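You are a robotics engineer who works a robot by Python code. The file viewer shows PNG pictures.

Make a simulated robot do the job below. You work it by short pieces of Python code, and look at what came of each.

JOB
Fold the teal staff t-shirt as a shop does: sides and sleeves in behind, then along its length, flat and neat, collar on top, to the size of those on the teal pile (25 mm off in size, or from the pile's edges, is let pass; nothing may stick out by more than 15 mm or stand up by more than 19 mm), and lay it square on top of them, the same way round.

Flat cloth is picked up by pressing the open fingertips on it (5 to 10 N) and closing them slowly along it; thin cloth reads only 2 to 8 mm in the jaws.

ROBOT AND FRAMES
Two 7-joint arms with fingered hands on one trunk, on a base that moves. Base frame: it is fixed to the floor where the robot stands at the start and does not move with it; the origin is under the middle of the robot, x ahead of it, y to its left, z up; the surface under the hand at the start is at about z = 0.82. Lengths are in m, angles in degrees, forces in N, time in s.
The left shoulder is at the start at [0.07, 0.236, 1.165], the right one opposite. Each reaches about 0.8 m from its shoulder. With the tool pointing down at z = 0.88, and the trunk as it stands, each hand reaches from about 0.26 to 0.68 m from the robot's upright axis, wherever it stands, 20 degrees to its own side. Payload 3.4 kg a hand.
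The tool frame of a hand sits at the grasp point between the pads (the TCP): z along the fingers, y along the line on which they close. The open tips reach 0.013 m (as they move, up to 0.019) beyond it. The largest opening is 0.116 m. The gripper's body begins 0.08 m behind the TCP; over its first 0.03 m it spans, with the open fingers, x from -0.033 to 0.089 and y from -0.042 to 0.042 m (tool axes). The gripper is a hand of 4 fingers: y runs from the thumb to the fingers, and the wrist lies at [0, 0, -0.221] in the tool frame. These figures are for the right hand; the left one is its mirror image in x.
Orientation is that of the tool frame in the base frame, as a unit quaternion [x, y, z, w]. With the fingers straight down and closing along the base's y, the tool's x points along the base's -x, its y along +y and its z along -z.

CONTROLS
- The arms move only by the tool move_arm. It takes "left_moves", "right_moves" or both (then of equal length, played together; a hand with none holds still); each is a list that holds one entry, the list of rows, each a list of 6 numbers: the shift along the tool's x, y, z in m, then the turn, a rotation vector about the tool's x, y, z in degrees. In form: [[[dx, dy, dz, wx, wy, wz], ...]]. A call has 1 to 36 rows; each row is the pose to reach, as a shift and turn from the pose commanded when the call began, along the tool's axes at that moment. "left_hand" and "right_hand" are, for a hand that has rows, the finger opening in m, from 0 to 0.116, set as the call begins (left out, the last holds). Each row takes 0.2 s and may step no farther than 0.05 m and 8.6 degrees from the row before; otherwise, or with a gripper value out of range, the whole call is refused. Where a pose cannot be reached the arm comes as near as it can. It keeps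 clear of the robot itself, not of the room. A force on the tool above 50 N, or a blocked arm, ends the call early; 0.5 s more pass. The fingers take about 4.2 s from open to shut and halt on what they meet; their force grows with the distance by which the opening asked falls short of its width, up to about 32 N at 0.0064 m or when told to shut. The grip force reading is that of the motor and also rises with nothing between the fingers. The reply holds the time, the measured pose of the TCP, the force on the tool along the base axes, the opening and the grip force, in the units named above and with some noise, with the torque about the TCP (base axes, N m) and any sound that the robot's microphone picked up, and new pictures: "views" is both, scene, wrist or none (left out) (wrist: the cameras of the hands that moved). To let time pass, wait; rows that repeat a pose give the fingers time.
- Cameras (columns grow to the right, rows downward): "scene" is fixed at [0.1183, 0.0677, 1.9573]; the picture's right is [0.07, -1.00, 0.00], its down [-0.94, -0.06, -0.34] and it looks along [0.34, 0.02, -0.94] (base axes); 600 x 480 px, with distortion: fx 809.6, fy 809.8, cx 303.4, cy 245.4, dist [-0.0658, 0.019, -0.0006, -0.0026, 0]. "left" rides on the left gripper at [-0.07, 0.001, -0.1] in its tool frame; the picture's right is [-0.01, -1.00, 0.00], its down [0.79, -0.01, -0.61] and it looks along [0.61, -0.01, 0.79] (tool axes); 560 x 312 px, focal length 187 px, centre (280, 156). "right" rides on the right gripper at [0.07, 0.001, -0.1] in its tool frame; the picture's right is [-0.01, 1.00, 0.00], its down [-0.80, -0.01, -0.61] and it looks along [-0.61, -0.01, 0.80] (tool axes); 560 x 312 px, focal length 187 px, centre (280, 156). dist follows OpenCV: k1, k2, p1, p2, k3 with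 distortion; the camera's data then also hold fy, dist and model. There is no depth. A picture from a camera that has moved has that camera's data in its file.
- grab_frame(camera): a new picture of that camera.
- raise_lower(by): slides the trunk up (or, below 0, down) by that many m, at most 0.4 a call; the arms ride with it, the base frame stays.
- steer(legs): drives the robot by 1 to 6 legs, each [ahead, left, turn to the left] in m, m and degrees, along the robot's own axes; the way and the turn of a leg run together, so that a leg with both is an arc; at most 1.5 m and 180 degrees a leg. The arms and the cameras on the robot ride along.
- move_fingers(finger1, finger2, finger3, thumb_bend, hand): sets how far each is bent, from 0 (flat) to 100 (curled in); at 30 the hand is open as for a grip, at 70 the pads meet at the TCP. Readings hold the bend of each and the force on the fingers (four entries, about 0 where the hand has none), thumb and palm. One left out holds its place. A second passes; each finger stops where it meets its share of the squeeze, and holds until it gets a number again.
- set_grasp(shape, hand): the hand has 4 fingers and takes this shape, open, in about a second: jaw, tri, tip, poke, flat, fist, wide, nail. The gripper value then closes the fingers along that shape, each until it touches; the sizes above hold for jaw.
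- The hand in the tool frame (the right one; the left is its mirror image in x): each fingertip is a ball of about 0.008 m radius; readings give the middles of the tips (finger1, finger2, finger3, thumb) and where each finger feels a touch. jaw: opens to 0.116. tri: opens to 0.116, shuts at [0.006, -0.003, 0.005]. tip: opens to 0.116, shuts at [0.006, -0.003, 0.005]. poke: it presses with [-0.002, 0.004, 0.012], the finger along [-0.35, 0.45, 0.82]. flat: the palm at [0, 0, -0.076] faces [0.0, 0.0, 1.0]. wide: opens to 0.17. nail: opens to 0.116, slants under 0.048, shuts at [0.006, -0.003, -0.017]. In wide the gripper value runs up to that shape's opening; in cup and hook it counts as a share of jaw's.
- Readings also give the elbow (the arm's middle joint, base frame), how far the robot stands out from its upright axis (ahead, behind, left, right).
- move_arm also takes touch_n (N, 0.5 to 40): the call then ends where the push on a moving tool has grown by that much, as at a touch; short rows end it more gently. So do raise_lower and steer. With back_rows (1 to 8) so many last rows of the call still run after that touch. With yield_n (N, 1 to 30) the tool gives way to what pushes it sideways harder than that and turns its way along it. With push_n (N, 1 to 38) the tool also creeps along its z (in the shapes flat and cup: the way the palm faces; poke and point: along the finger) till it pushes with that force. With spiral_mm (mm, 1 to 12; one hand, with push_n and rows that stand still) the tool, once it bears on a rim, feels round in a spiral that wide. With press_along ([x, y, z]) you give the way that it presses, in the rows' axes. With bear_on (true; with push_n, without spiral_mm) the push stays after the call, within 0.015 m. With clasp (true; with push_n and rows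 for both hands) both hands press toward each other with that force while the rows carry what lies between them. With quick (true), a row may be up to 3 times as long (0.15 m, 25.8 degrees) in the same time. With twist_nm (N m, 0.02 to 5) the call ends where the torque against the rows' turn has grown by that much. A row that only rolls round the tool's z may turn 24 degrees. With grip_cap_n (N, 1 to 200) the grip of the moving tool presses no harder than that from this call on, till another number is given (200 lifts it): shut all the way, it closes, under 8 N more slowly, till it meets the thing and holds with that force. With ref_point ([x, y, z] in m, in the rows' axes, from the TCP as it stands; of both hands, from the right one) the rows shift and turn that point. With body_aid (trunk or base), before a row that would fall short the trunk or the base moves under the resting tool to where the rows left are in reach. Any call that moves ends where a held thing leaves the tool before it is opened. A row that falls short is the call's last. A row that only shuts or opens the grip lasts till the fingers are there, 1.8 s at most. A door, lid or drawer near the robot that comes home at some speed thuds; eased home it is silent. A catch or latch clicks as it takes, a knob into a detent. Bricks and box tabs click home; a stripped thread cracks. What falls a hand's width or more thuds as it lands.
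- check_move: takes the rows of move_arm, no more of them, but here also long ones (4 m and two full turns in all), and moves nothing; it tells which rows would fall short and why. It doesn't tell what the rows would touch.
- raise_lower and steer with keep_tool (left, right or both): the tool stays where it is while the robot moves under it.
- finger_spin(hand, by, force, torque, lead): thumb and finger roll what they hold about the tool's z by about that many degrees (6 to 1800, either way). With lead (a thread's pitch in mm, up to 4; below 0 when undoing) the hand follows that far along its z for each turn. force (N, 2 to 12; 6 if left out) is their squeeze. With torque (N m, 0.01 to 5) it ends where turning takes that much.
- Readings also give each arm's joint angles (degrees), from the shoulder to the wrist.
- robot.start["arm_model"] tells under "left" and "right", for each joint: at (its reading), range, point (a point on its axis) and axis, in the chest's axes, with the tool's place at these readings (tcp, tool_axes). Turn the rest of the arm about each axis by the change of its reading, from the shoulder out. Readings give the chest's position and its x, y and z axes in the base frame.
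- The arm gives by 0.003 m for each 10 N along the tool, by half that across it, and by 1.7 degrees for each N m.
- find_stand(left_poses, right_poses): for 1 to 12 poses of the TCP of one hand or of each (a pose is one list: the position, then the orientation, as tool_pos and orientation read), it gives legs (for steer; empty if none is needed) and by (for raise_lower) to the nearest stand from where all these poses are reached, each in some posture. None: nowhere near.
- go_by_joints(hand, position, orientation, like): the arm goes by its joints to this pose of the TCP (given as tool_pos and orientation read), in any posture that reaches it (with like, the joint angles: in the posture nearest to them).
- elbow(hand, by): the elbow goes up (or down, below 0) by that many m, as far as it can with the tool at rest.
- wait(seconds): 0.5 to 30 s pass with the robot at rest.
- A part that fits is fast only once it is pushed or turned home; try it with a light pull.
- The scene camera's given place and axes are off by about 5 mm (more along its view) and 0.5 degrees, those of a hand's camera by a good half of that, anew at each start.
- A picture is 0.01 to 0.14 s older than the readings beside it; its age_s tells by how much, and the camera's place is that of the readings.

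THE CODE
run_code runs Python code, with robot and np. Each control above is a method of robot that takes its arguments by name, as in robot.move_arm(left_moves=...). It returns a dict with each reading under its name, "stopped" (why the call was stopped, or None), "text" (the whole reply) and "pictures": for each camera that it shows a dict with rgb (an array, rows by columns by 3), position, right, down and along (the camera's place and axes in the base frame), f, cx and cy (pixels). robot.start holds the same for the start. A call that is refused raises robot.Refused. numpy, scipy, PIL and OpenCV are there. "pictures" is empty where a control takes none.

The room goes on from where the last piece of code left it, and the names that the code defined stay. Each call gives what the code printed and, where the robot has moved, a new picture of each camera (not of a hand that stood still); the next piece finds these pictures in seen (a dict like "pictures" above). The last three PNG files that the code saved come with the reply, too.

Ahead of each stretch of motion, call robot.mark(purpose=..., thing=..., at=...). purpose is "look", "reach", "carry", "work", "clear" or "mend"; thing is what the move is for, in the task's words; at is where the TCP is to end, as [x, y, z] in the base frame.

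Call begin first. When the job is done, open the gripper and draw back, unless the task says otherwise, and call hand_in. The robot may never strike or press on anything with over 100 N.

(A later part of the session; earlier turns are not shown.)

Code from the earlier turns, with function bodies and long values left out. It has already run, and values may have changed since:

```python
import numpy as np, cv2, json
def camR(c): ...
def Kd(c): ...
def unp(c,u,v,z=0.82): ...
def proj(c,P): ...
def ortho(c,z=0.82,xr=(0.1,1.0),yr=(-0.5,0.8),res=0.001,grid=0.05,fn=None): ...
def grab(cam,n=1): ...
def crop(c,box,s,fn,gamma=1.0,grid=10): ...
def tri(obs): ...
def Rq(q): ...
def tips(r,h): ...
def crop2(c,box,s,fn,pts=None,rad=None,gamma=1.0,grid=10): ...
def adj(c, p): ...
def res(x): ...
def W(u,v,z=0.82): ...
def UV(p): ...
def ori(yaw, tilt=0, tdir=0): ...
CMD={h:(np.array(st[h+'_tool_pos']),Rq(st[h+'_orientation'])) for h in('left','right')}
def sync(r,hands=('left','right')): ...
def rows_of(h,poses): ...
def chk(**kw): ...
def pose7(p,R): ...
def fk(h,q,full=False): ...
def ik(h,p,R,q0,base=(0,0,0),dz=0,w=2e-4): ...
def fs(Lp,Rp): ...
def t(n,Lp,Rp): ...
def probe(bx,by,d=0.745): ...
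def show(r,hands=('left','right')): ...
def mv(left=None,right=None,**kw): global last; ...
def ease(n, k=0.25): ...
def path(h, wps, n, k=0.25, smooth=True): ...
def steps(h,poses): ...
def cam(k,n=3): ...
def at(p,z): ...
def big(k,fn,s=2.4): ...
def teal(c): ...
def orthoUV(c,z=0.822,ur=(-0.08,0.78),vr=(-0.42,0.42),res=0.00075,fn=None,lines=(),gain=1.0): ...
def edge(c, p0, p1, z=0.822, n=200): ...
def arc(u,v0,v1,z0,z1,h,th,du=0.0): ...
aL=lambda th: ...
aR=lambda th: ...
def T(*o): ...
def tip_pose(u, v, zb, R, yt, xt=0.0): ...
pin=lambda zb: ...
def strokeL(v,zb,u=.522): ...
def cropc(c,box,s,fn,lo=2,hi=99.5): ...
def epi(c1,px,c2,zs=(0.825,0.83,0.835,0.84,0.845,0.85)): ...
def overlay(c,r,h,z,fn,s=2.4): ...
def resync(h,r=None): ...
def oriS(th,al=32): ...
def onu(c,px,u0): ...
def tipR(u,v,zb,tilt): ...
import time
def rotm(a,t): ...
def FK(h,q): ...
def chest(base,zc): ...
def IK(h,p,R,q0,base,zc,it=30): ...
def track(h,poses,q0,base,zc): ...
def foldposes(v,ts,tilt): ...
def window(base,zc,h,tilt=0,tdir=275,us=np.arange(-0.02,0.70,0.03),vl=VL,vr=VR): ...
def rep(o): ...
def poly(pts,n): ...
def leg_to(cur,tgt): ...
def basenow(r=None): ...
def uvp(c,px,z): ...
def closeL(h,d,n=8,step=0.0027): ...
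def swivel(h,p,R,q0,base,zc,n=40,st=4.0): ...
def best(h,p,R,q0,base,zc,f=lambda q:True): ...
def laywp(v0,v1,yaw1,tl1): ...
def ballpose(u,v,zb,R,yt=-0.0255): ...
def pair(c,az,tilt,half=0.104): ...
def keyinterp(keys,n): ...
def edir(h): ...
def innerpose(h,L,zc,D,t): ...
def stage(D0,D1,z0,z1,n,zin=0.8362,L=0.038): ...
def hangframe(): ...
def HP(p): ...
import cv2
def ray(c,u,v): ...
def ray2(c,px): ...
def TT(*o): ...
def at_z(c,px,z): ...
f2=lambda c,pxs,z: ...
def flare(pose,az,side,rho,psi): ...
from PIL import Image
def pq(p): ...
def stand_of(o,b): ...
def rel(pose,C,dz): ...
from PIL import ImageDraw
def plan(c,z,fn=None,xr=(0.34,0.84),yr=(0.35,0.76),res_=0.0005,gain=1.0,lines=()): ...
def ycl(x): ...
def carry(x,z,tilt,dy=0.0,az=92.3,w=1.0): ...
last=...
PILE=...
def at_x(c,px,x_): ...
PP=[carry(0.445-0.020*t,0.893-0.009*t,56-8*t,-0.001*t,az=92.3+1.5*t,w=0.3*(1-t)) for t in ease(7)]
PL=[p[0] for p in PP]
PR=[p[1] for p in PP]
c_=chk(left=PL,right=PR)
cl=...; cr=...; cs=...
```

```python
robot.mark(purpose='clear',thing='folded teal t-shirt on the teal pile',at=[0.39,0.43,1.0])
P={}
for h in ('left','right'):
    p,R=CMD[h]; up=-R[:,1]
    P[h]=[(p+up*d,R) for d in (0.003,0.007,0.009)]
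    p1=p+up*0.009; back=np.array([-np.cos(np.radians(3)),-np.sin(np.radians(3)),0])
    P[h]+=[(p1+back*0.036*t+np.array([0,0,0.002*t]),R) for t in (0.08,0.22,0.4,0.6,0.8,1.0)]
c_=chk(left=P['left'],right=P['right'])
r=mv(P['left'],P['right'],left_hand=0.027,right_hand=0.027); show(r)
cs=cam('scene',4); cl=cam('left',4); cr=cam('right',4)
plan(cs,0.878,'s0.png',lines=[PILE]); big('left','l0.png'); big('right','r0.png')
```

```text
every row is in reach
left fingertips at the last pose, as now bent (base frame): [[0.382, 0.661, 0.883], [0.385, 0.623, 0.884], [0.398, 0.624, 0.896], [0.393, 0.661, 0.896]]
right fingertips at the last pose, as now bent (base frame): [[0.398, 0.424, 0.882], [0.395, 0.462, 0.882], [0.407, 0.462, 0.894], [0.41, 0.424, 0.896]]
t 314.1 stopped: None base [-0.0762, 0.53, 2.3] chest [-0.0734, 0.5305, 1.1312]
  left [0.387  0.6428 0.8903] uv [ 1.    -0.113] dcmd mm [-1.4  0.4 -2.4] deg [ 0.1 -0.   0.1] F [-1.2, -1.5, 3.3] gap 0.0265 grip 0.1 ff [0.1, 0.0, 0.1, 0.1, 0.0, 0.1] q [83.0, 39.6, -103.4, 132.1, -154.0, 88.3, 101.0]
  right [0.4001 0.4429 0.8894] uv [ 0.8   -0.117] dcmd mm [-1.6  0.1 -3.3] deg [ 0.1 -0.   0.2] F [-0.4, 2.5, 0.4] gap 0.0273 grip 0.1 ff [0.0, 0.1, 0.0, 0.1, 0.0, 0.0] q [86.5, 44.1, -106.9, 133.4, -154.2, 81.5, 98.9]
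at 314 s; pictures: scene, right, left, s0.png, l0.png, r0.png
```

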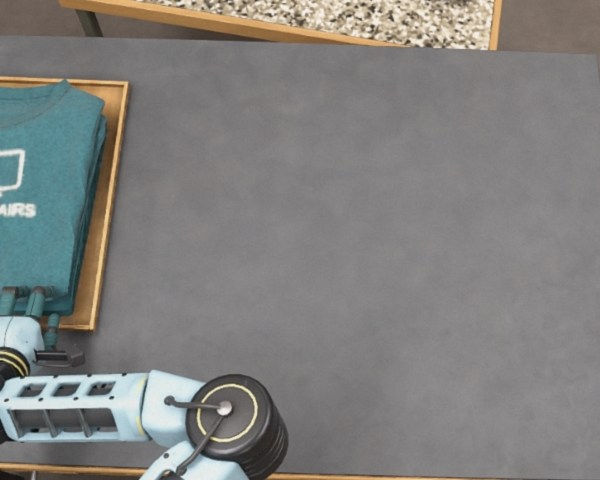

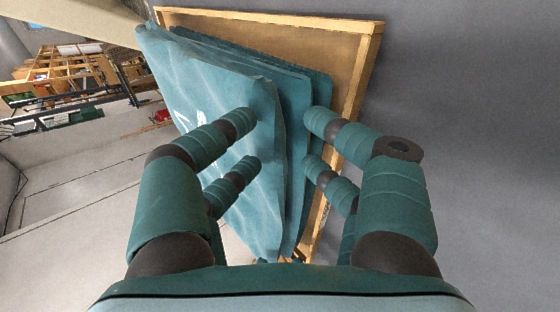

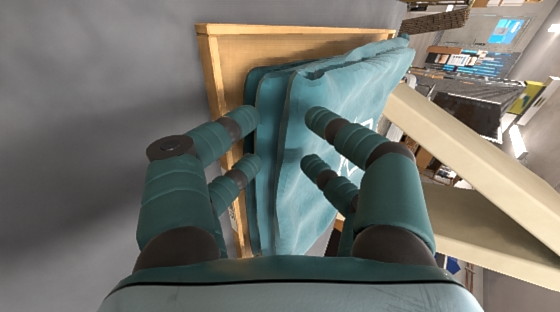

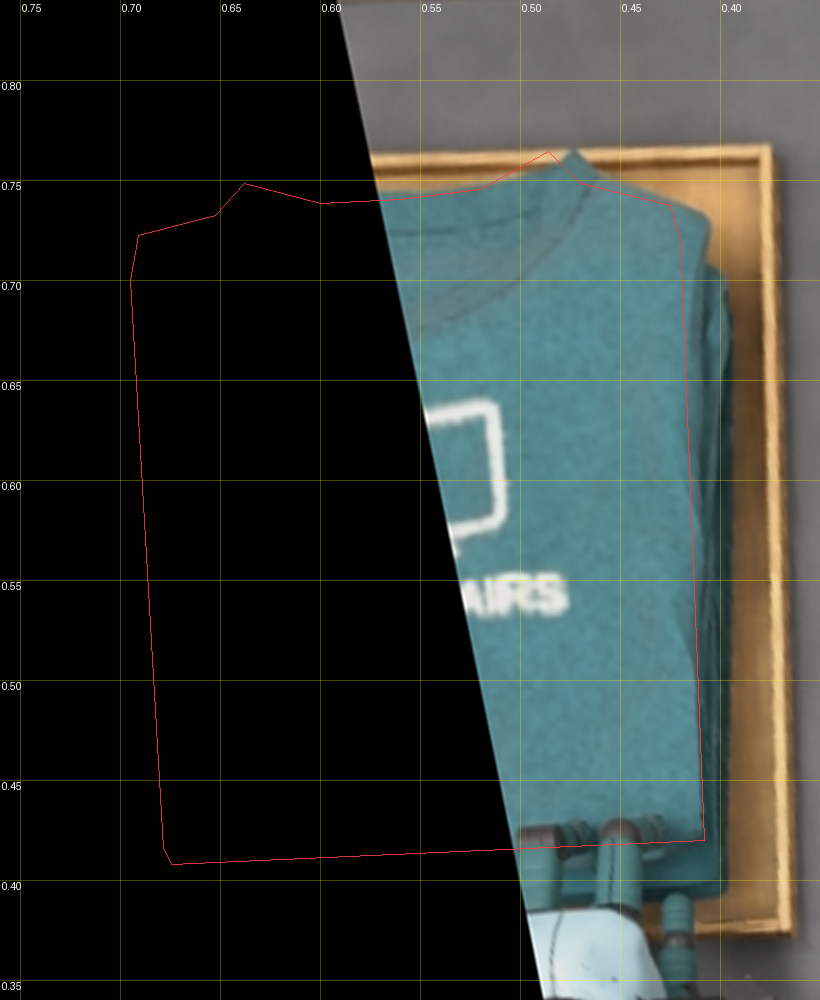

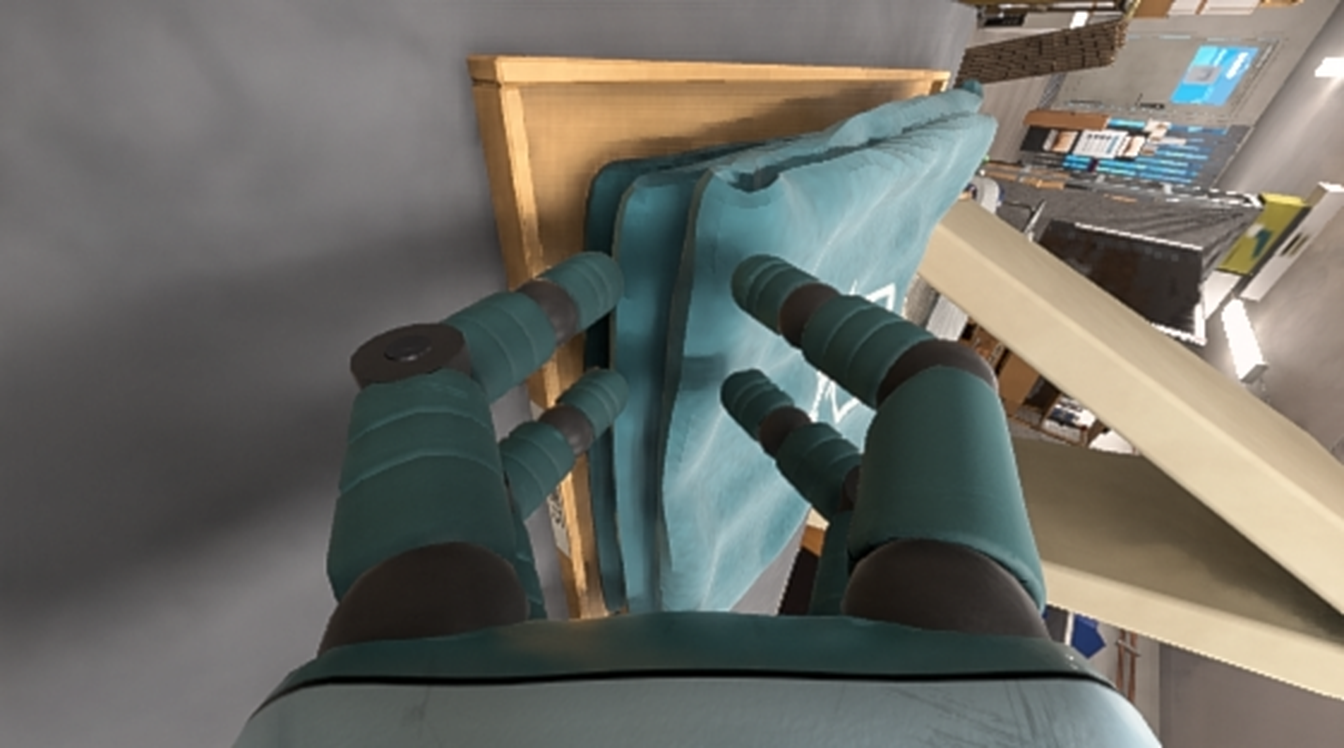

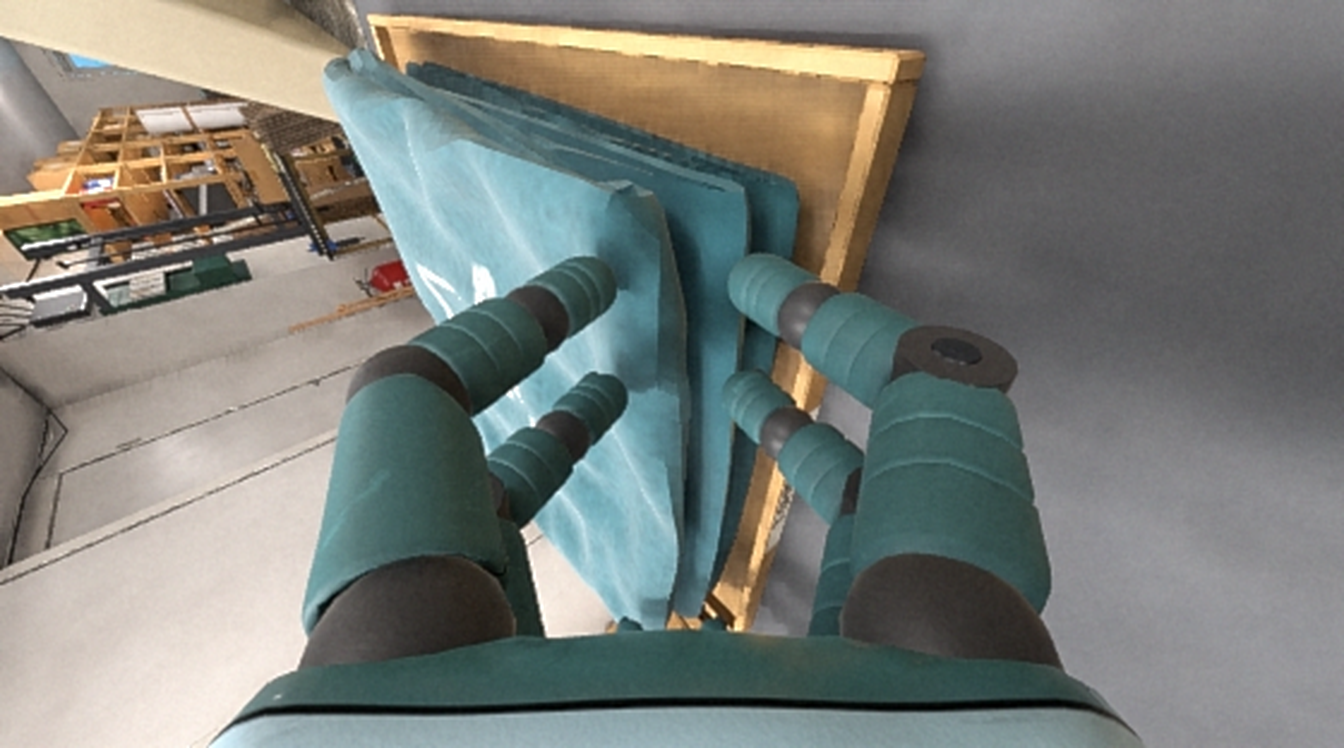

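```python
LOWS,LOWL,LOWR=cam('scene',10),cam('left',10),cam('right',10)
def sidepose(h,x,z,tilt,off,az=92.5):
    sg=1 if h=='left' else -1
    return (np.array([x,ycl(x)-0.002+sg*off,z]),ori(az,tilt,az-90))
P={h:path(h,[sidepose(h,0.395,0.95,44,0.11),sidepose(h,0.46,1.02,36,0.125),sidepose(h,0.53,1.04,32,0.13)],13) for h in ('left','right')}
print(steps('left',P['left']),steps('right',P['right']))
c_=chk(left=P['left'],right=P['right'])
if 'every row is in reach' in c_['text']:
    robot.mark(purpose='reach',thing='hem corners of the folded teal t-shirt',at=list(map(float,P['right'][-1][0])))
    r=mv(P['left'],P['right']); show(r)
    TOPS,TOPL,TOPR=cam('scene',10),cam('left',10),cam('right',10)
    plan(TOPL,0.878,'l0.png',lines=[PILE]); plan(TOPR,0.878,'r0.png',lines=[PILE]); plan(TOPS,0.878,'s0.png',lines=[PILE])
```

```text
(np.float64(0.025), np.float64(1.9)) (np.float64(0.025), np.float64(1.9))
every row is in reach
left fingertips at the last pose, as now bent (base frame): [[0.512, 0.696, 1.022], [0.513, 0.658, 1.022], [0.55, 0.659, 1.045], [0.549, 0.696, 1.045]]
right fingertips at the last pose, as now bent (base frame): [[0.512, 0.397, 1.022], [0.511, 0.435, 1.021], [0.549, 0.437, 1.045], [0.55, 0.4, 1.045]]
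t 317.0 stopped: None base [-0.0762, 0.53, 2.3] chest [-0.0724, 0.5306, 1.1303]
  left [0.528  0.6772 1.038 ] uv [1.022 0.031] dcmd mm [-2.  -0.1 -2. ] deg [-0.2  0.  -0.3] F [-1.6, -1.3, 2.0] gap 0.0265 grip 0.0 ff [0.1, 0.1, 0.0, 0.0, 0.0, 0.0] q [98.4, 33.8, -83.9, 91.7, -109.9, 83.2, 58.1]
  right [0.5284 0.4163 1.0367] uv [0.762 0.008] dcmd mm [-1.6 -1.  -3.3] deg [-0.1 -0.3 -0.1] F [-0.8, 1.5, 0.3] gap 0.0273 grip 0.1 ff [0.0, 0.0, 0.0, 0.0, 0.0, 0.0] q [101.5, 37.6, -88.0, 95.8, -107.6, 81.1, 59.0]
at 317 s; pictures: scene, right, left, l0.png, r0.png, s0.png
```

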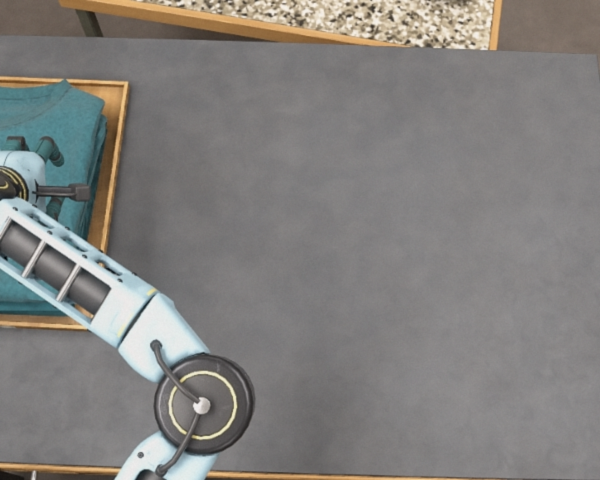

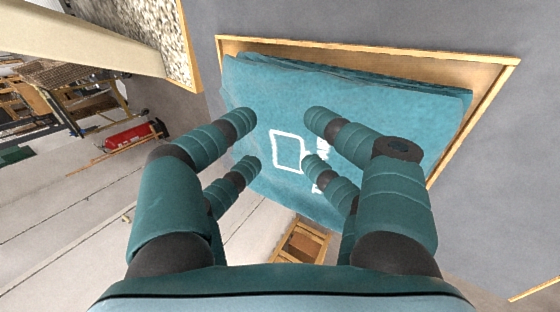

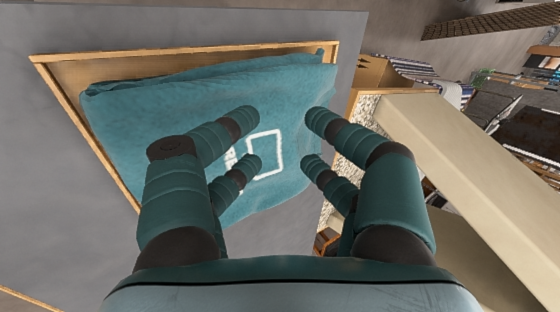

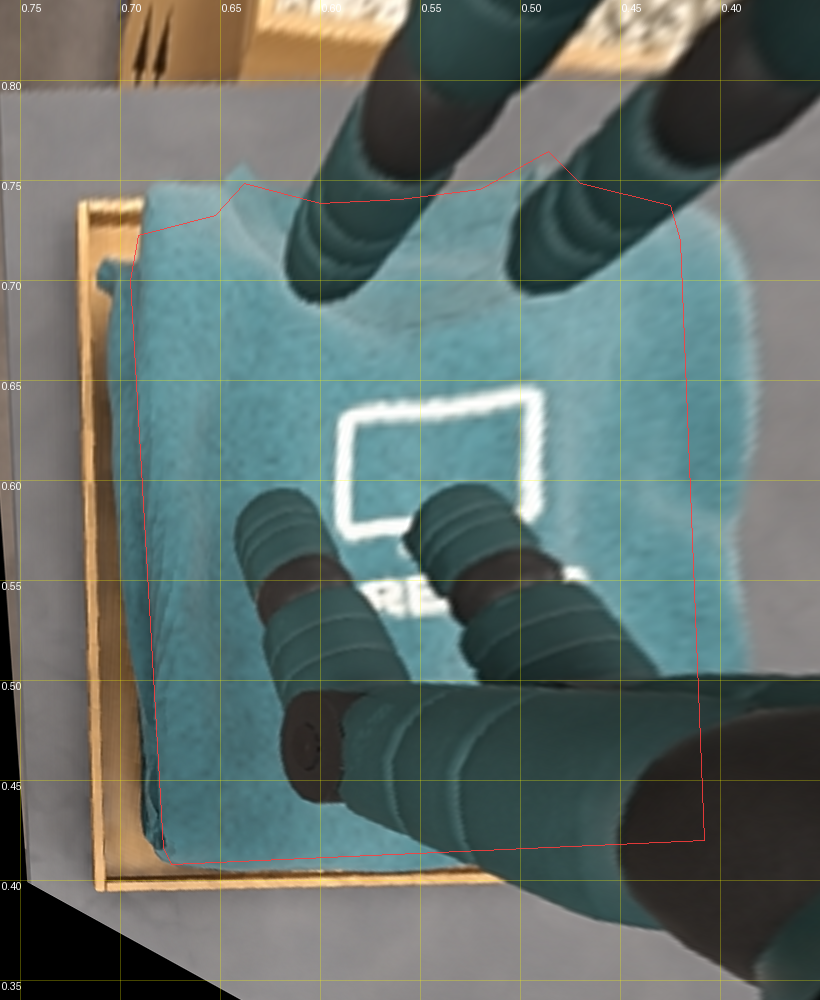

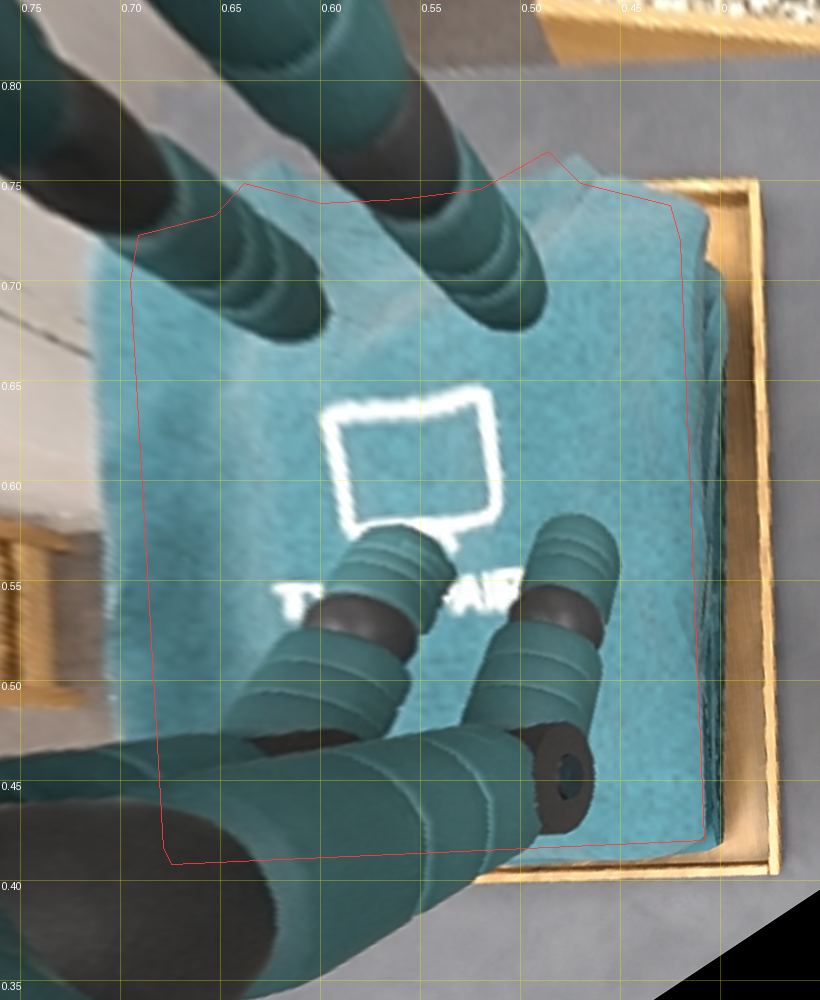

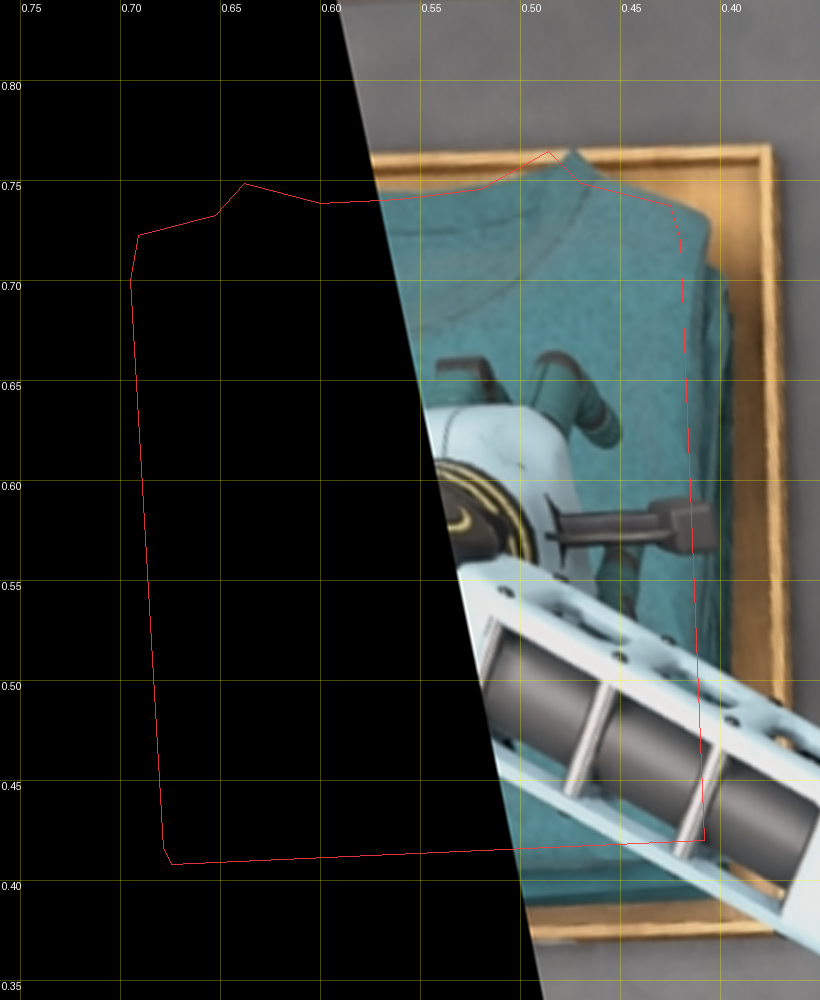

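```python
from scipy import ndimage as ndi
def warp(c,z,xr,yr,res_,img=None):
    xs=np.arange(xr[1],xr[0],-res_); ys=np.arange(yr[1],yr[0],-res_); Xg,Yg=np.meshgrid(xs,ys,indexing='ij')
    Zg=np.broadcast_to(z,Xg.shape); Pw=np.stack([Xg.ravel(),Yg.ravel(),Zg.ravel()],1); q=np.array(proj(c,Pw),np.float32).reshape(Xg.shape+(2,))
    g=np.float32(c['rgb']).mean(2) if img is None else img
    return cv2.remap(g,q[...,0],q[...,1],cv2.INTER_LINEAR,borderValue=float('nan'))
def fingermask(c):
    m=np.zeros(c['rgb'].shape[:2],np.uint8)
    if m.shape[0]==312:
        for poly_ in ([(125,312),(128,230),(140,145),(205,120),(238,100),(262,108),(262,130),(235,150),(262,150),(264,180),(222,225),(222,255)],[(435,312),(440,230),(422,140),(352,118),(322,100),(300,108),(300,130),(325,150),(298,150),(296,180),(338,225),(338,255)],[(0,312),(80,312),(125,255),(435,255),(480,312)]):
            cv2.fillPoly(m,[np.array(poly_,np.int32)],1)
    return m>0
def sweep(pairs,zs,xr=(0.39,0.78),yr=(0.385,0.72),res_=0.0015,win=7):
    imgs={}
    for pr in pairs:
        for c in pr:
            if id(c) not in imgs:
                g=np.log(np.float32(c['rgb']).mean(2)+5); g[fingermask(c)]=np.nan
                if 'mask' in c: g[c['mask']]=np.nan
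                imgs[id(c)]=(c,g)
    vol=[];cnt=[]
    for z in zs:
        Wd={}
        for k,(c,g) in imgs.items():
            w=warp(c,z,xr,yr,res_,g); ok=np.isfinite(w).astype(np.float32); w=np.nan_to_num(w)
            a=ndi.gaussian_filter(w*ok,0.9)/np.maximum(ndi.gaussian_filter(ok,0.9),1e-3); b_=ndi.gaussian_filter(w*ok,3.0)/np.maximum(ndi.gaussian_filter(ok,3.0),1e-3)
            d=(a-b_)*ok; d=d/np.sqrt(ndi.gaussian_filter(d*d,4)+1e-6); Wd[k]=(d,ndi.minimum_filter(ok,5))
        s=0;n=0
        for a,b_ in pairs:
            (A_,oa),(B_,ob)=Wd[id(a)],Wd[id(b_)]; o=oa*ob; s=s+A_*B_*o; n=n+o
        vol.append(ndi.gaussian_filter(s,win*0.6)/np.maximum(ndi.gaussian_filter(n,win*0.6),0.5))
    vol=np.array(vol); return zs[vol.argmax(0)],vol.max(0)
def hmap(H,Q,fn,thr=0.25,xr=(0.39,0.78),yr=(0.385,0.72),res_=0.0015,lo=0.86,hi=0.91):
    col=cv2.applyColorMap(np.uint8(np.clip((H-lo)/(hi-lo),0,1)*255),cv2.COLORMAP_JET)[...,::-1].copy(); col[Q<thr]=40
    im=Image.fromarray(col).resize((col.shape[1]*4,col.shape[0]*4),Image.NEAREST); d=ImageDraw.Draw(im)
    for i in range(8,H.shape[0],16):
        for j in range(8,H.shape[1],14):
            if Q[i,j]>thr: d.text((j*4-8,i*4-5),f'{H[i,j]*1000:.0f}',fill='black')
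    for x_ in np.arange(0.40,0.78,0.05): d.text((2,(xr[1]-x_)/res_*4),f'{x_:.2f}',fill='white')
    for y_ in np.arange(0.40,0.72,0.05): d.text(((yr[1]-y_)/res_*4,2),f'{y_:.2f}',fill='white')
    im.save(fn)
t0=time.time(); zs=np.arange(0.858,0.915,0.001)
H,Q=sweep([(LOWS,TOPR),(LOWS,TOPL),(TOPL,TOPR)],zs); hmap(H,Q,'s0.png'); print(time.time()-t0)
cropc(TOPL,(70,35,350,125),4,'l0.png'); cropc(TOPR,(205,25,485,125),4,'r0.png')
```

```text
2.816480875015259
at 317 s; pictures: s0.png, l0.png, r0.png
```

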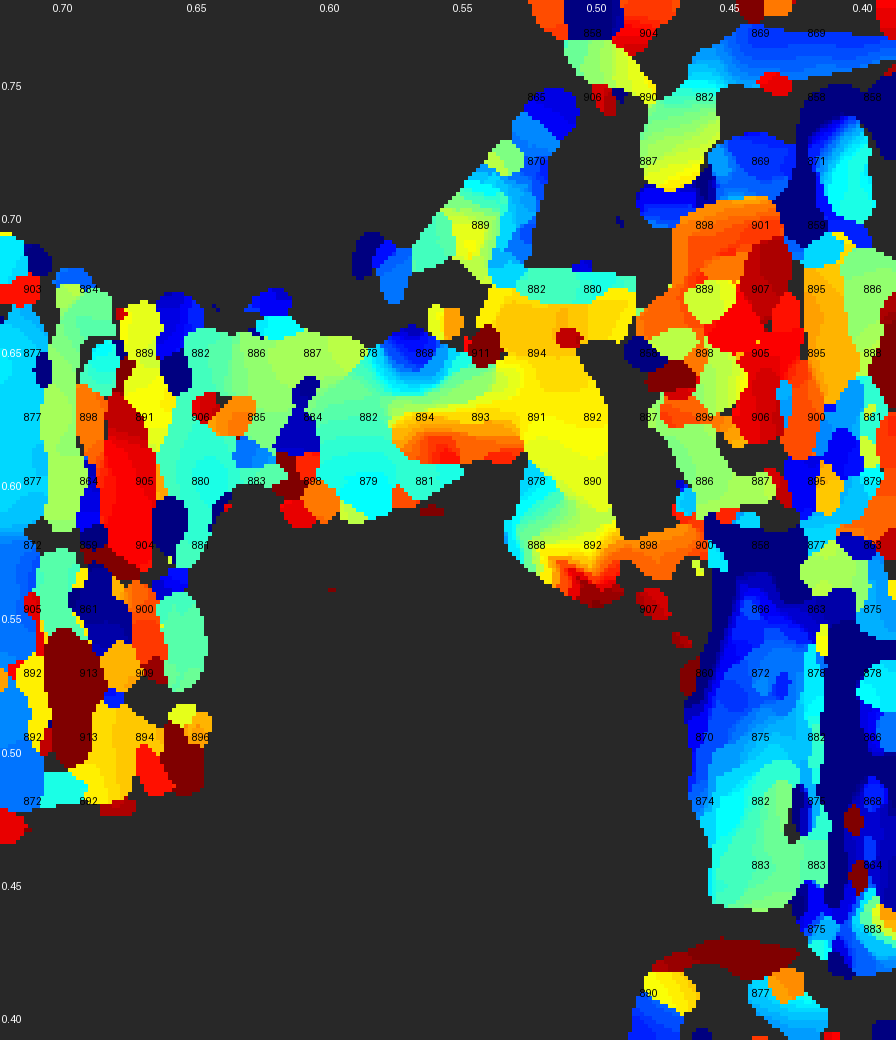

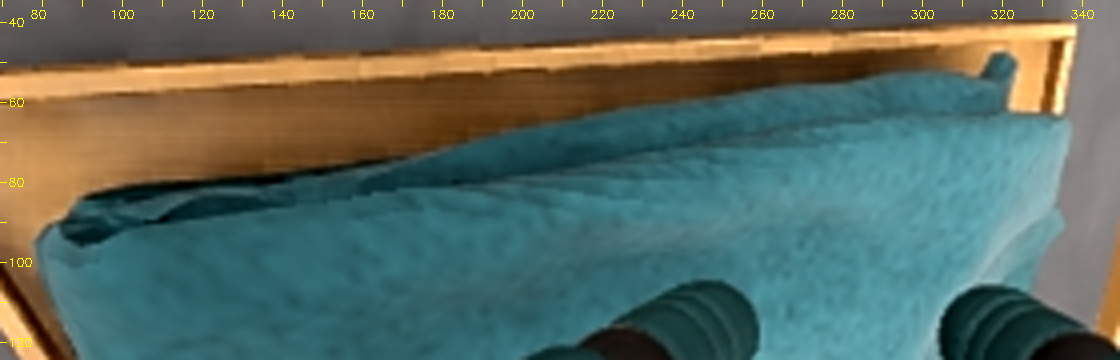

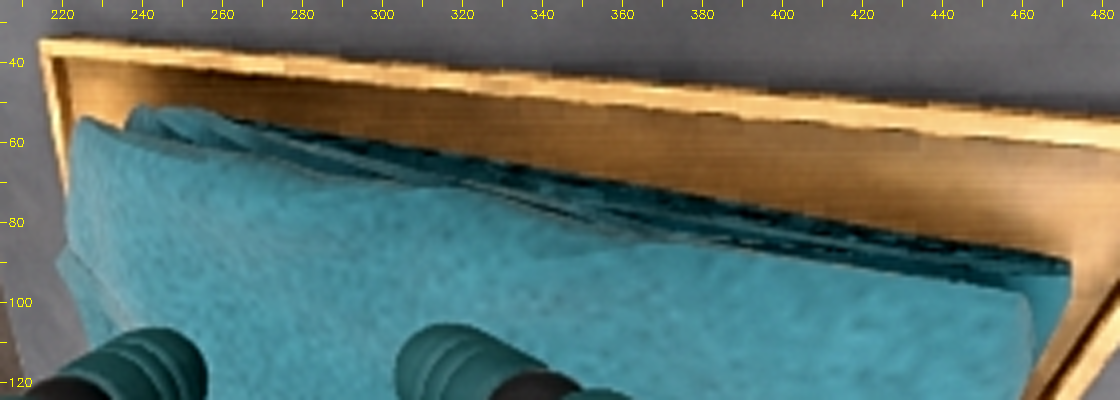

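```python
def patpose(h,xt,y,zb,tilt=57,az=92.5,fy=0.0215):
    # inner finger of the lower jaw: tip ball centre at (xt,y), underside at zb
    R=ori(az,tilt,az-90); fx=0.019 if h=='left' else -0.019
    return (np.array([xt,y,zb+0.008])-R@np.array([fx,fy,0.005]),R)
YR_,YL_=0.424,0.682
P={'left':path('left',[patpose('left',0.63,YL_,0.96,48),patpose('left',0.675,YL_,0.915)],11),'right':path('right',[patpose('right',0.64,YR_,0.96,48),patpose('right',0.685,YR_,0.915)],11)}
print(steps('left',P['left']),steps('right',P['right']))
c_=chk(left=P['left']+[patpose('left',0.675,YL_,0.868)],right=P['right']+[patpose('right',0.685,YR_,0.868)])
if 'every row is in reach' in c_['text']:
    robot.mark(purpose='work',thing='pat the edges of the folded teal t-shirt flat',at=list(map(float,patpose('right',0.685,YR_,0.872)[0])))
    r=mv(P['left'],P['right']); show(r)
    print(np.round(tips(r,'left'),4),np.round(tips(r,'right'),4))
    H1S,H1L,H1R=cam('scene',8),cam('left',8),cam('right',8)
    big('left','l0.png'); big('right','r0.png')
```

```text
(np.float64(0.023), np.float64(3.2)) (np.float64(0.025), np.float64(3.3))
every row is in reach
left fingertips at the last pose, as now bent (base frame): [[0.672, 0.719, 0.875], [0.673, 0.681, 0.874], [0.697, 0.682, 0.911], [0.696, 0.719, 0.911]]
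right fingertips at the last pose, as now bent (base frame): [[0.684, 0.385, 0.874], [0.683, 0.423, 0.873], [0.707, 0.424, 0.91], [0.709, 0.387, 0.91]]
t 319.8 stopped: None base [-0.0762, 0.53, 2.3] chest [-0.0718, 0.5306, 1.132]
  left [0.6803 0.7017 0.9417] uv [1.033 0.185] dcmd mm [-1.4  0.4 -2.1] deg [ 0.1 -0.  -0.1] F [-1.7, -2.1, 3.9] gap 0.0265 grip 0.1 ff [0.0, 0.0, 0.0, 0.0, 0.1, 0.0] q [83.9, 24.0, -92.7, 65.7, -143.7, 46.8, 66.0]
  right [0.692  0.4046 0.9414] uv [0.736 0.17 ] dcmd mm [-1.3 -0.7 -2.4] deg [ 0.1 -0.  -0.2] F [-1.3, 3.1, 1.0] gap 0.0273 grip 0.0 ff [0.1, 0.0, 0.0, 0.0, 0.0, 0.1] q [86.5, 26.0, -97.1, 66.7, -141.3, 44.3, 67.4]
[[0.6718 0.7203 0.9212]
 [0.6733 0.6815 0.9209]
 [0.6964 0.684  0.958 ]
 [0.6956 0.7201 0.9578]] [[0.6844 0.3851 0.9203]
 [0.6838 0.4228 0.9204]
 [0.7076 0.4247 0.9572]
 [0.7096 0.3871 0.9576]]
at 320 s; pictures: scene, right, left, l0.png, r0.png
```

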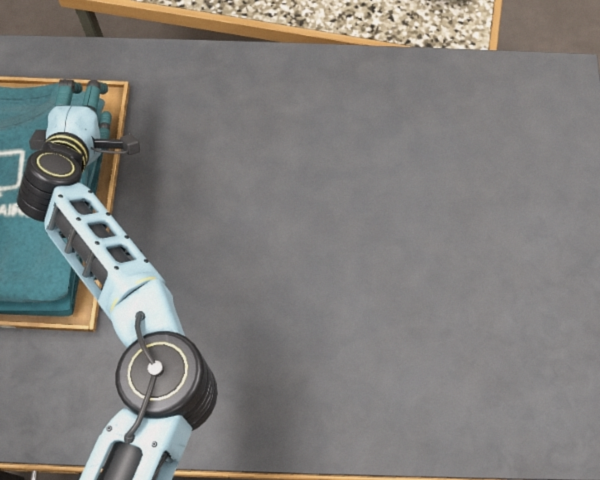

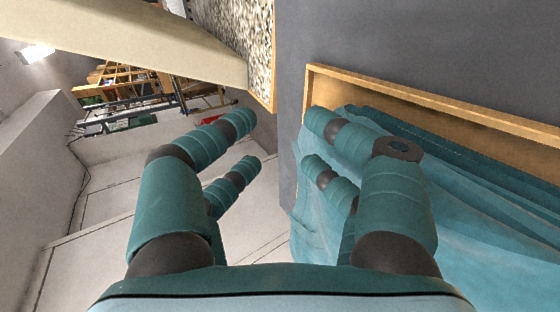

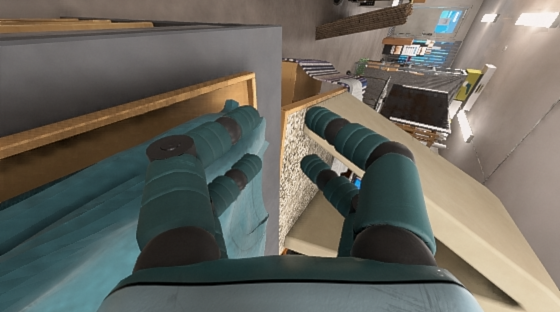

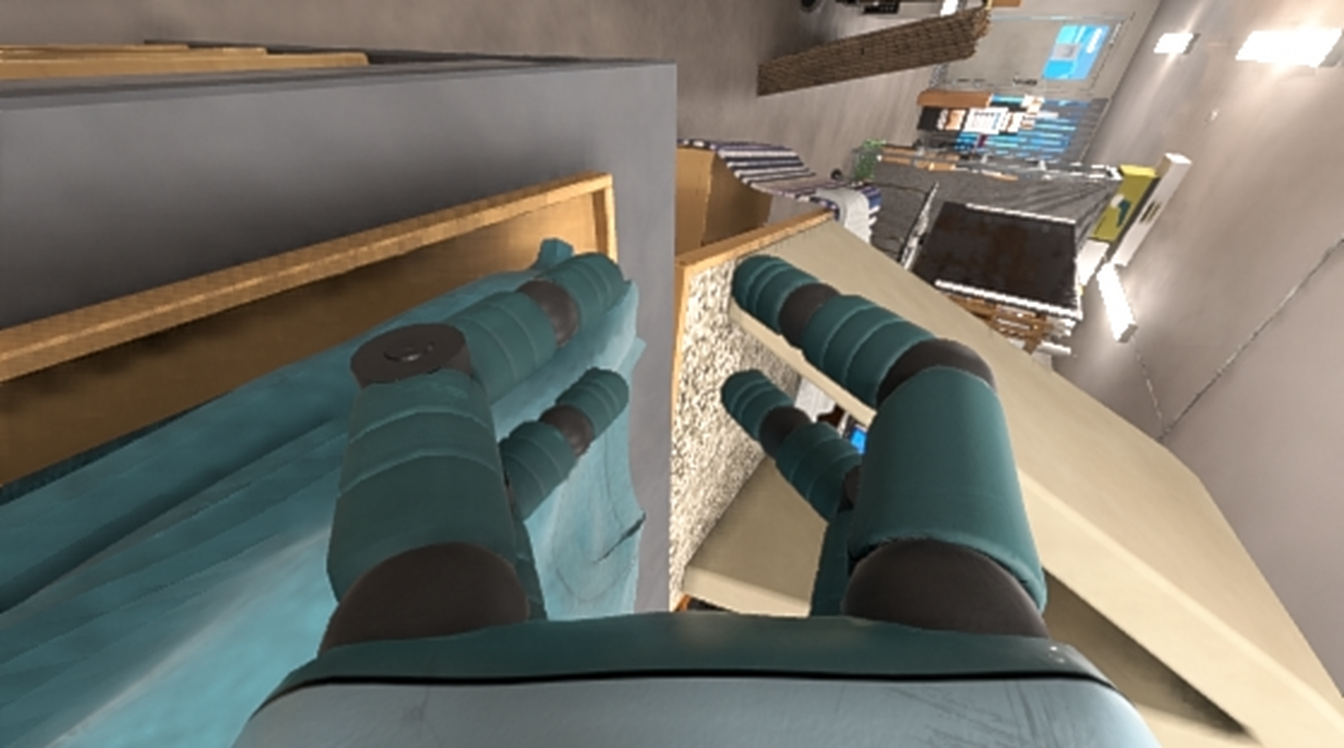

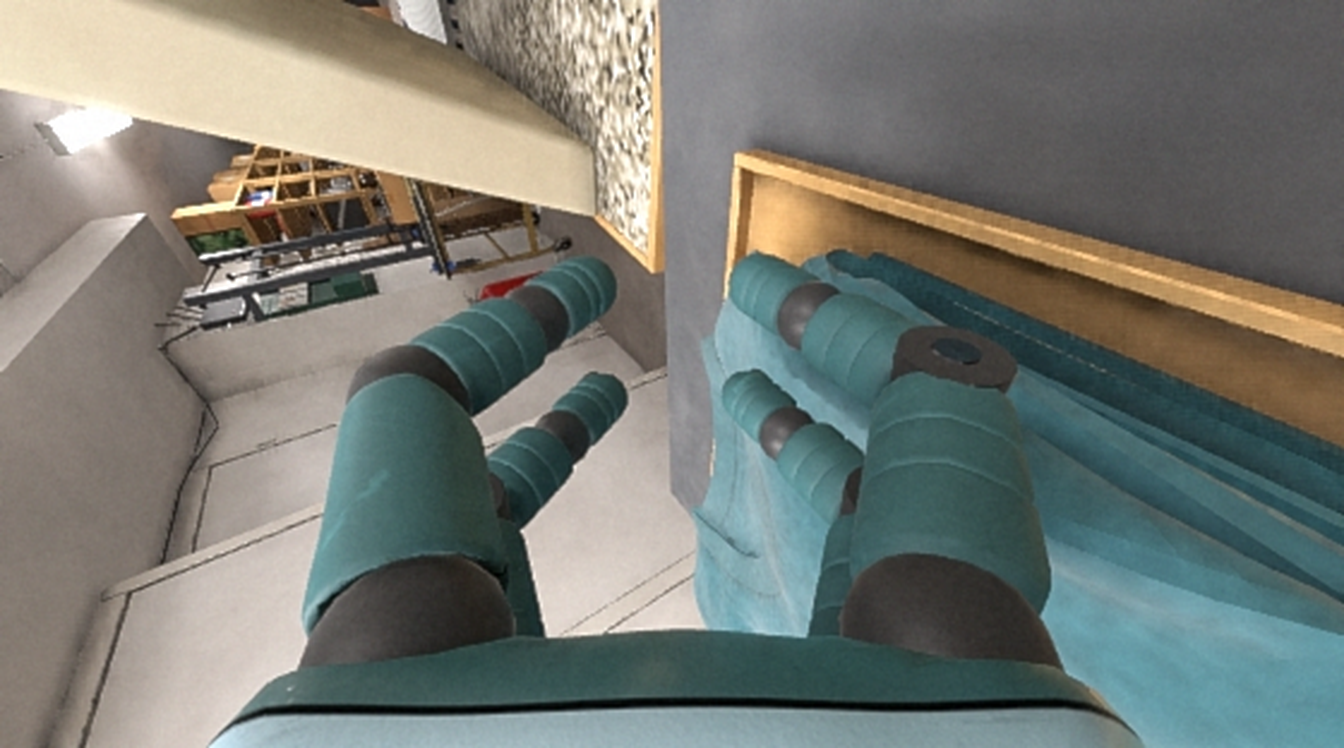

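```python
PL=path('left',[patpose('left',0.675,YL_,0.885)],4); PR=path('right',[patpose('right',0.685,YR_,0.885)],4)
r=mv(PL,PR); show(r)
PL=path('left',[patpose('left',0.675,YL_,0.871)],5); PR=path('right',[patpose('right',0.685,YR_,0.871)],5)
r=mv(PL+[PL[-1]]*2,PR+[PR[-1]]*2,touch_n=6); show(r)
print(np.round(tips(r,'left')[1],4),np.round(tips(r,'right')[1],4))
big('left','l0.png'); big('right','r0.png')
```

```text
t 321.1 stopped: None base [-0.0762, 0.53, 2.3] chest [-0.072, 0.5306, 1.132]
  left [0.6804 0.7011 0.9116] uv [1.032 0.185] dcmd mm [-1.3 -0.2 -2.2] deg [ 0.1 -0.  -0.1] F [-1.3, -1.7, 4.6] gap 0.0262 grip 0.0 ff [0.0, 0.0, 0.0, 0.1, 0.1, 0.0] q [80.7, 22.8, -93.1, 63.4, -147.2, 44.5, 68.4]
  right [0.6919 0.4053 0.9108] uv [0.737 0.17 ] dcmd mm [-1.4 -0.  -3. ] deg [ 0.1 -0.  -0.2] F [-0.8, 3.0, 1.7] gap 0.0273 grip 0.0 ff [0.0, 0.0, 0.1, 0.0, 0.0, 0.1] q [83.1, 24.8, -97.4, 64.4, -145.1, 42.1, 70.0]
t 323.5 stopped: stopped in row 7 (right hand): the force on the tool changed by as much as was asked; the commanded pose now lies on the row's line, as far along as the tool got base [-0.0761, 0.53, 2.3] chest [-0.0733, 0.5306, 1.1321]
  left [0.6797 0.7009 0.9004] uv [1.032 0.184] dcmd mm [-2.  -0.4  0.6] deg [-0.1 -0.  -0.1] F [-0.1, -2.1, 8.1] gap 0.0265 grip 0.1 ff [0.0, 0.0, 0.0, 0.0, 0.1, 0.1] q [79.5, 22.1, -93.1, 62.0, -148.4, 43.4, 69.2]
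  right [0.6908 0.4054 0.9005] uv [0.737 0.169] dcmd mm [-2.5  0.1  0.7] deg [ 0.5  0.2 -0.1] F [-0.2, 3.3, 6.5] gap 0.027 grip 0.0 ff [0.0, 0.0, 0.1, 0.1, 0.0, 0.0] q [81.8, 24.4, -97.2, 63.3, -145.8, 41.1, 70.4]
[0.6737 0.6816 0.881 ] [0.6829 0.4237 0.8817]
at 323 s; pictures: scene, right, left, l0.png, r0.png
```

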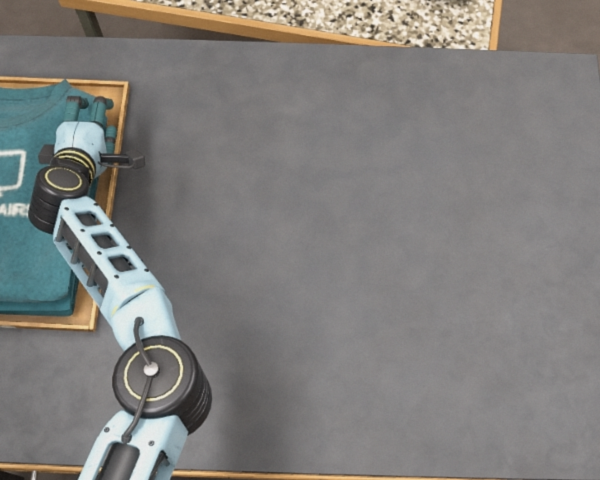

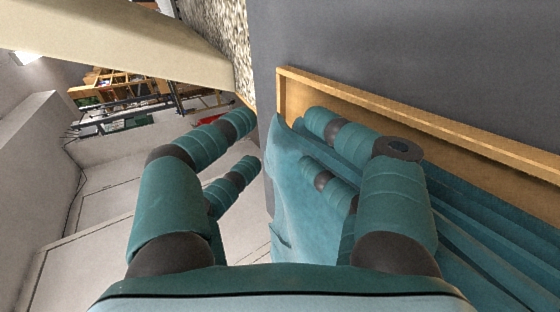

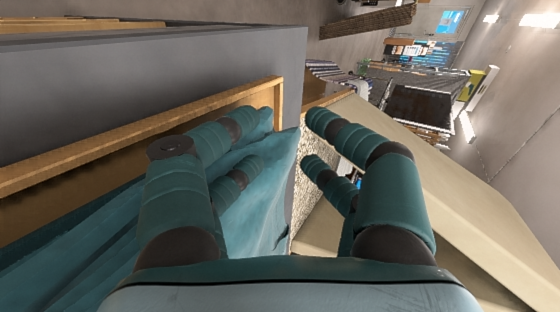

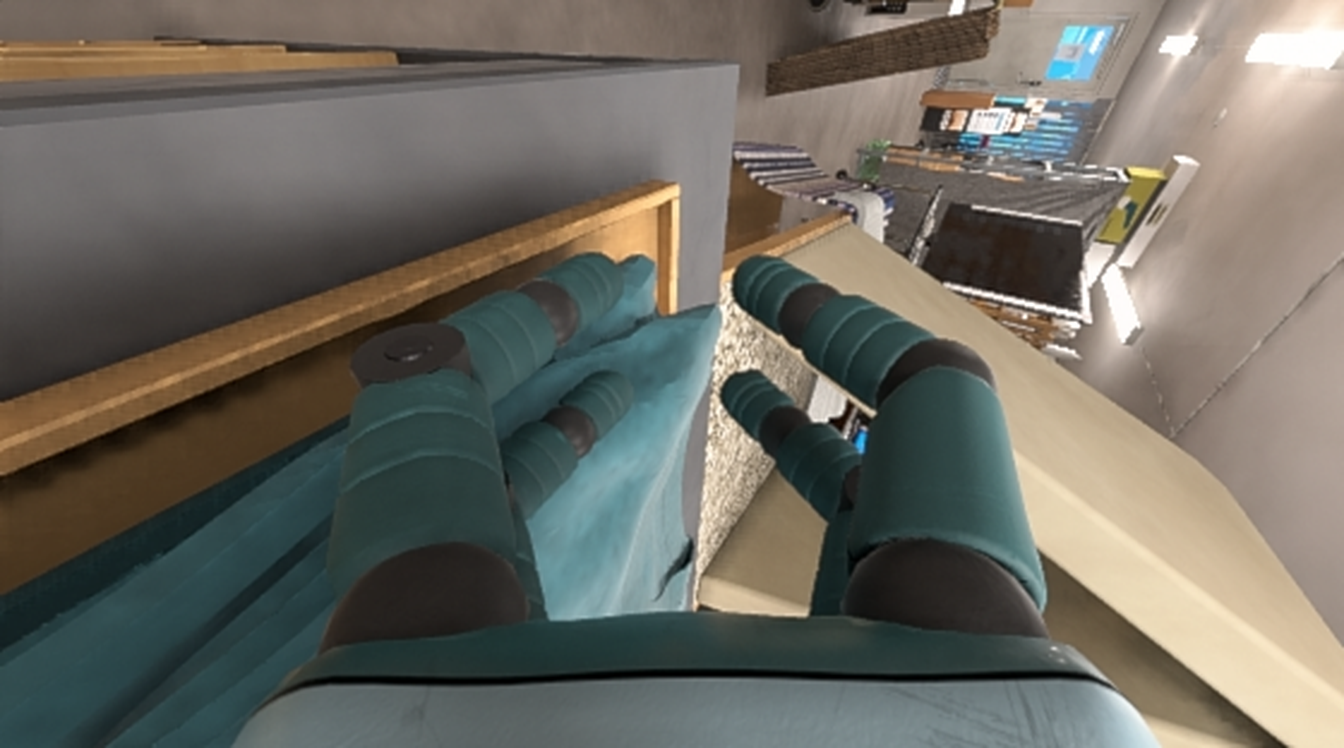

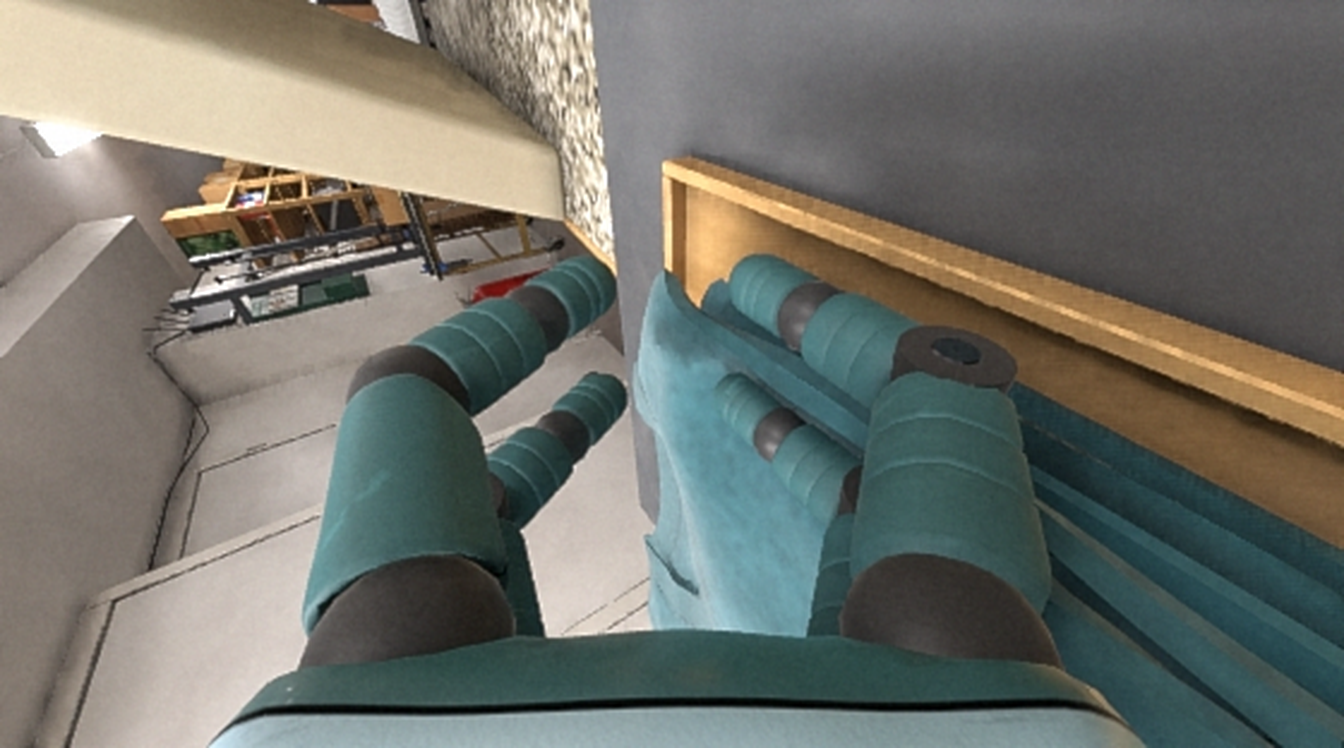

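```python
for h in ('left','right'):
    CMD[h]=(np.array(last[h+'_tool_pos'])+[0.0015,0,0.0000],CMD[h][1])
PL=path('left',[patpose('left',0.675,YL_,0.915)],6); PR=path('right',[patpose('right',0.685,YR_,0.915)],6)
r=mv(PL,PR); show(r)
time.sleep(1.5)
H2S,H2L,H2R=cam('scene',8),cam('left',8),cam('right',8)
def side_by_side(a,b,box,s,fn,vert=False):
    ims=[]
    for c in (a,b):
        g=np.float32(c['rgb'])[box[1]:box[3],box[0]:box[2]]; lo,hi=np.percentile(g,[1,99.5]); g=np.uint8(np.clip((g-lo)/(hi-lo),0,1)**0.8*255)
        im=Image.fromarray(g).resize((int(g.shape[1]*s),int(g.shape[0]*s)),Image.BICUBIC); d=ImageDraw.Draw(im,'RGBA')
        for x_ in range((box[0]//20+1)*20,box[2],20): d.line([((x_-box[0]+.5)*s,0),((x_-box[0]+.5)*s,im.height)],fill=(255,255,0,50)); d.text(((x_-box[0])*s+3,2),str(x_),fill='yellow')
        for y_ in range((box[1]//20+1)*20,box[3],20): d.line([(0,(y_-box[1]+.5)*s),(im.width,(y_-box[1]+.5)*s)],fill=(255,255,0,50)); d.text((2,(y_-box[1])*s+3),str(y_),fill='yellow')
        ims.append(im)
    w,h_=ims[0].size; im=Image.new('RGB',(w,2*h_) if vert else (2*w,h_)); im.paste(ims[0],(0,0)); im.paste(ims[1],(0,h_) if vert else (w,0)); im.save(fn)
side_by_side(H1L,H2L,(0,80,290,312),2.6,'l0.png'); side_by_side(H1R,H2R,(270,80,560,312),2.6,'r0.png'); side_by_side(H1S,H2S,(0,60,150,330),3.5,'s0.png')
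```

```text
t 325.1 stopped: None base [-0.0762, 0.53, 2.3] chest [-0.072, 0.5306, 1.132]
  left [0.6808 0.7014 0.9419] uv [1.033 0.185] dcmd mm [-0.9  0.1 -1.9] deg [ 0.1 -0.  -0.1] F [-1.6, -2.1, 3.6] gap 0.0267 grip 0.0 ff [0.0, 0.0, 0.0, 0.1, 0.0, 0.1] q [83.2, 23.8, -91.4, 65.4, -144.2, 47.2, 65.2]
  right [0.6926 0.4051 0.9414] uv [0.737 0.171] dcmd mm [-0.7 -0.2 -2.4] deg [ 0.3  0.2 -0.1] F [-1.0, 3.2, 0.5] gap 0.0273 grip 0.0 ff [0.0, 0.0, 0.0, 0.0, 0.1, 0.1] q [85.6, 25.9, -95.5, 66.3, -141.3, 44.5, 66.1]
at 325 s; pictures: scene, right, left, l0.png, r0.png, s0.png
```

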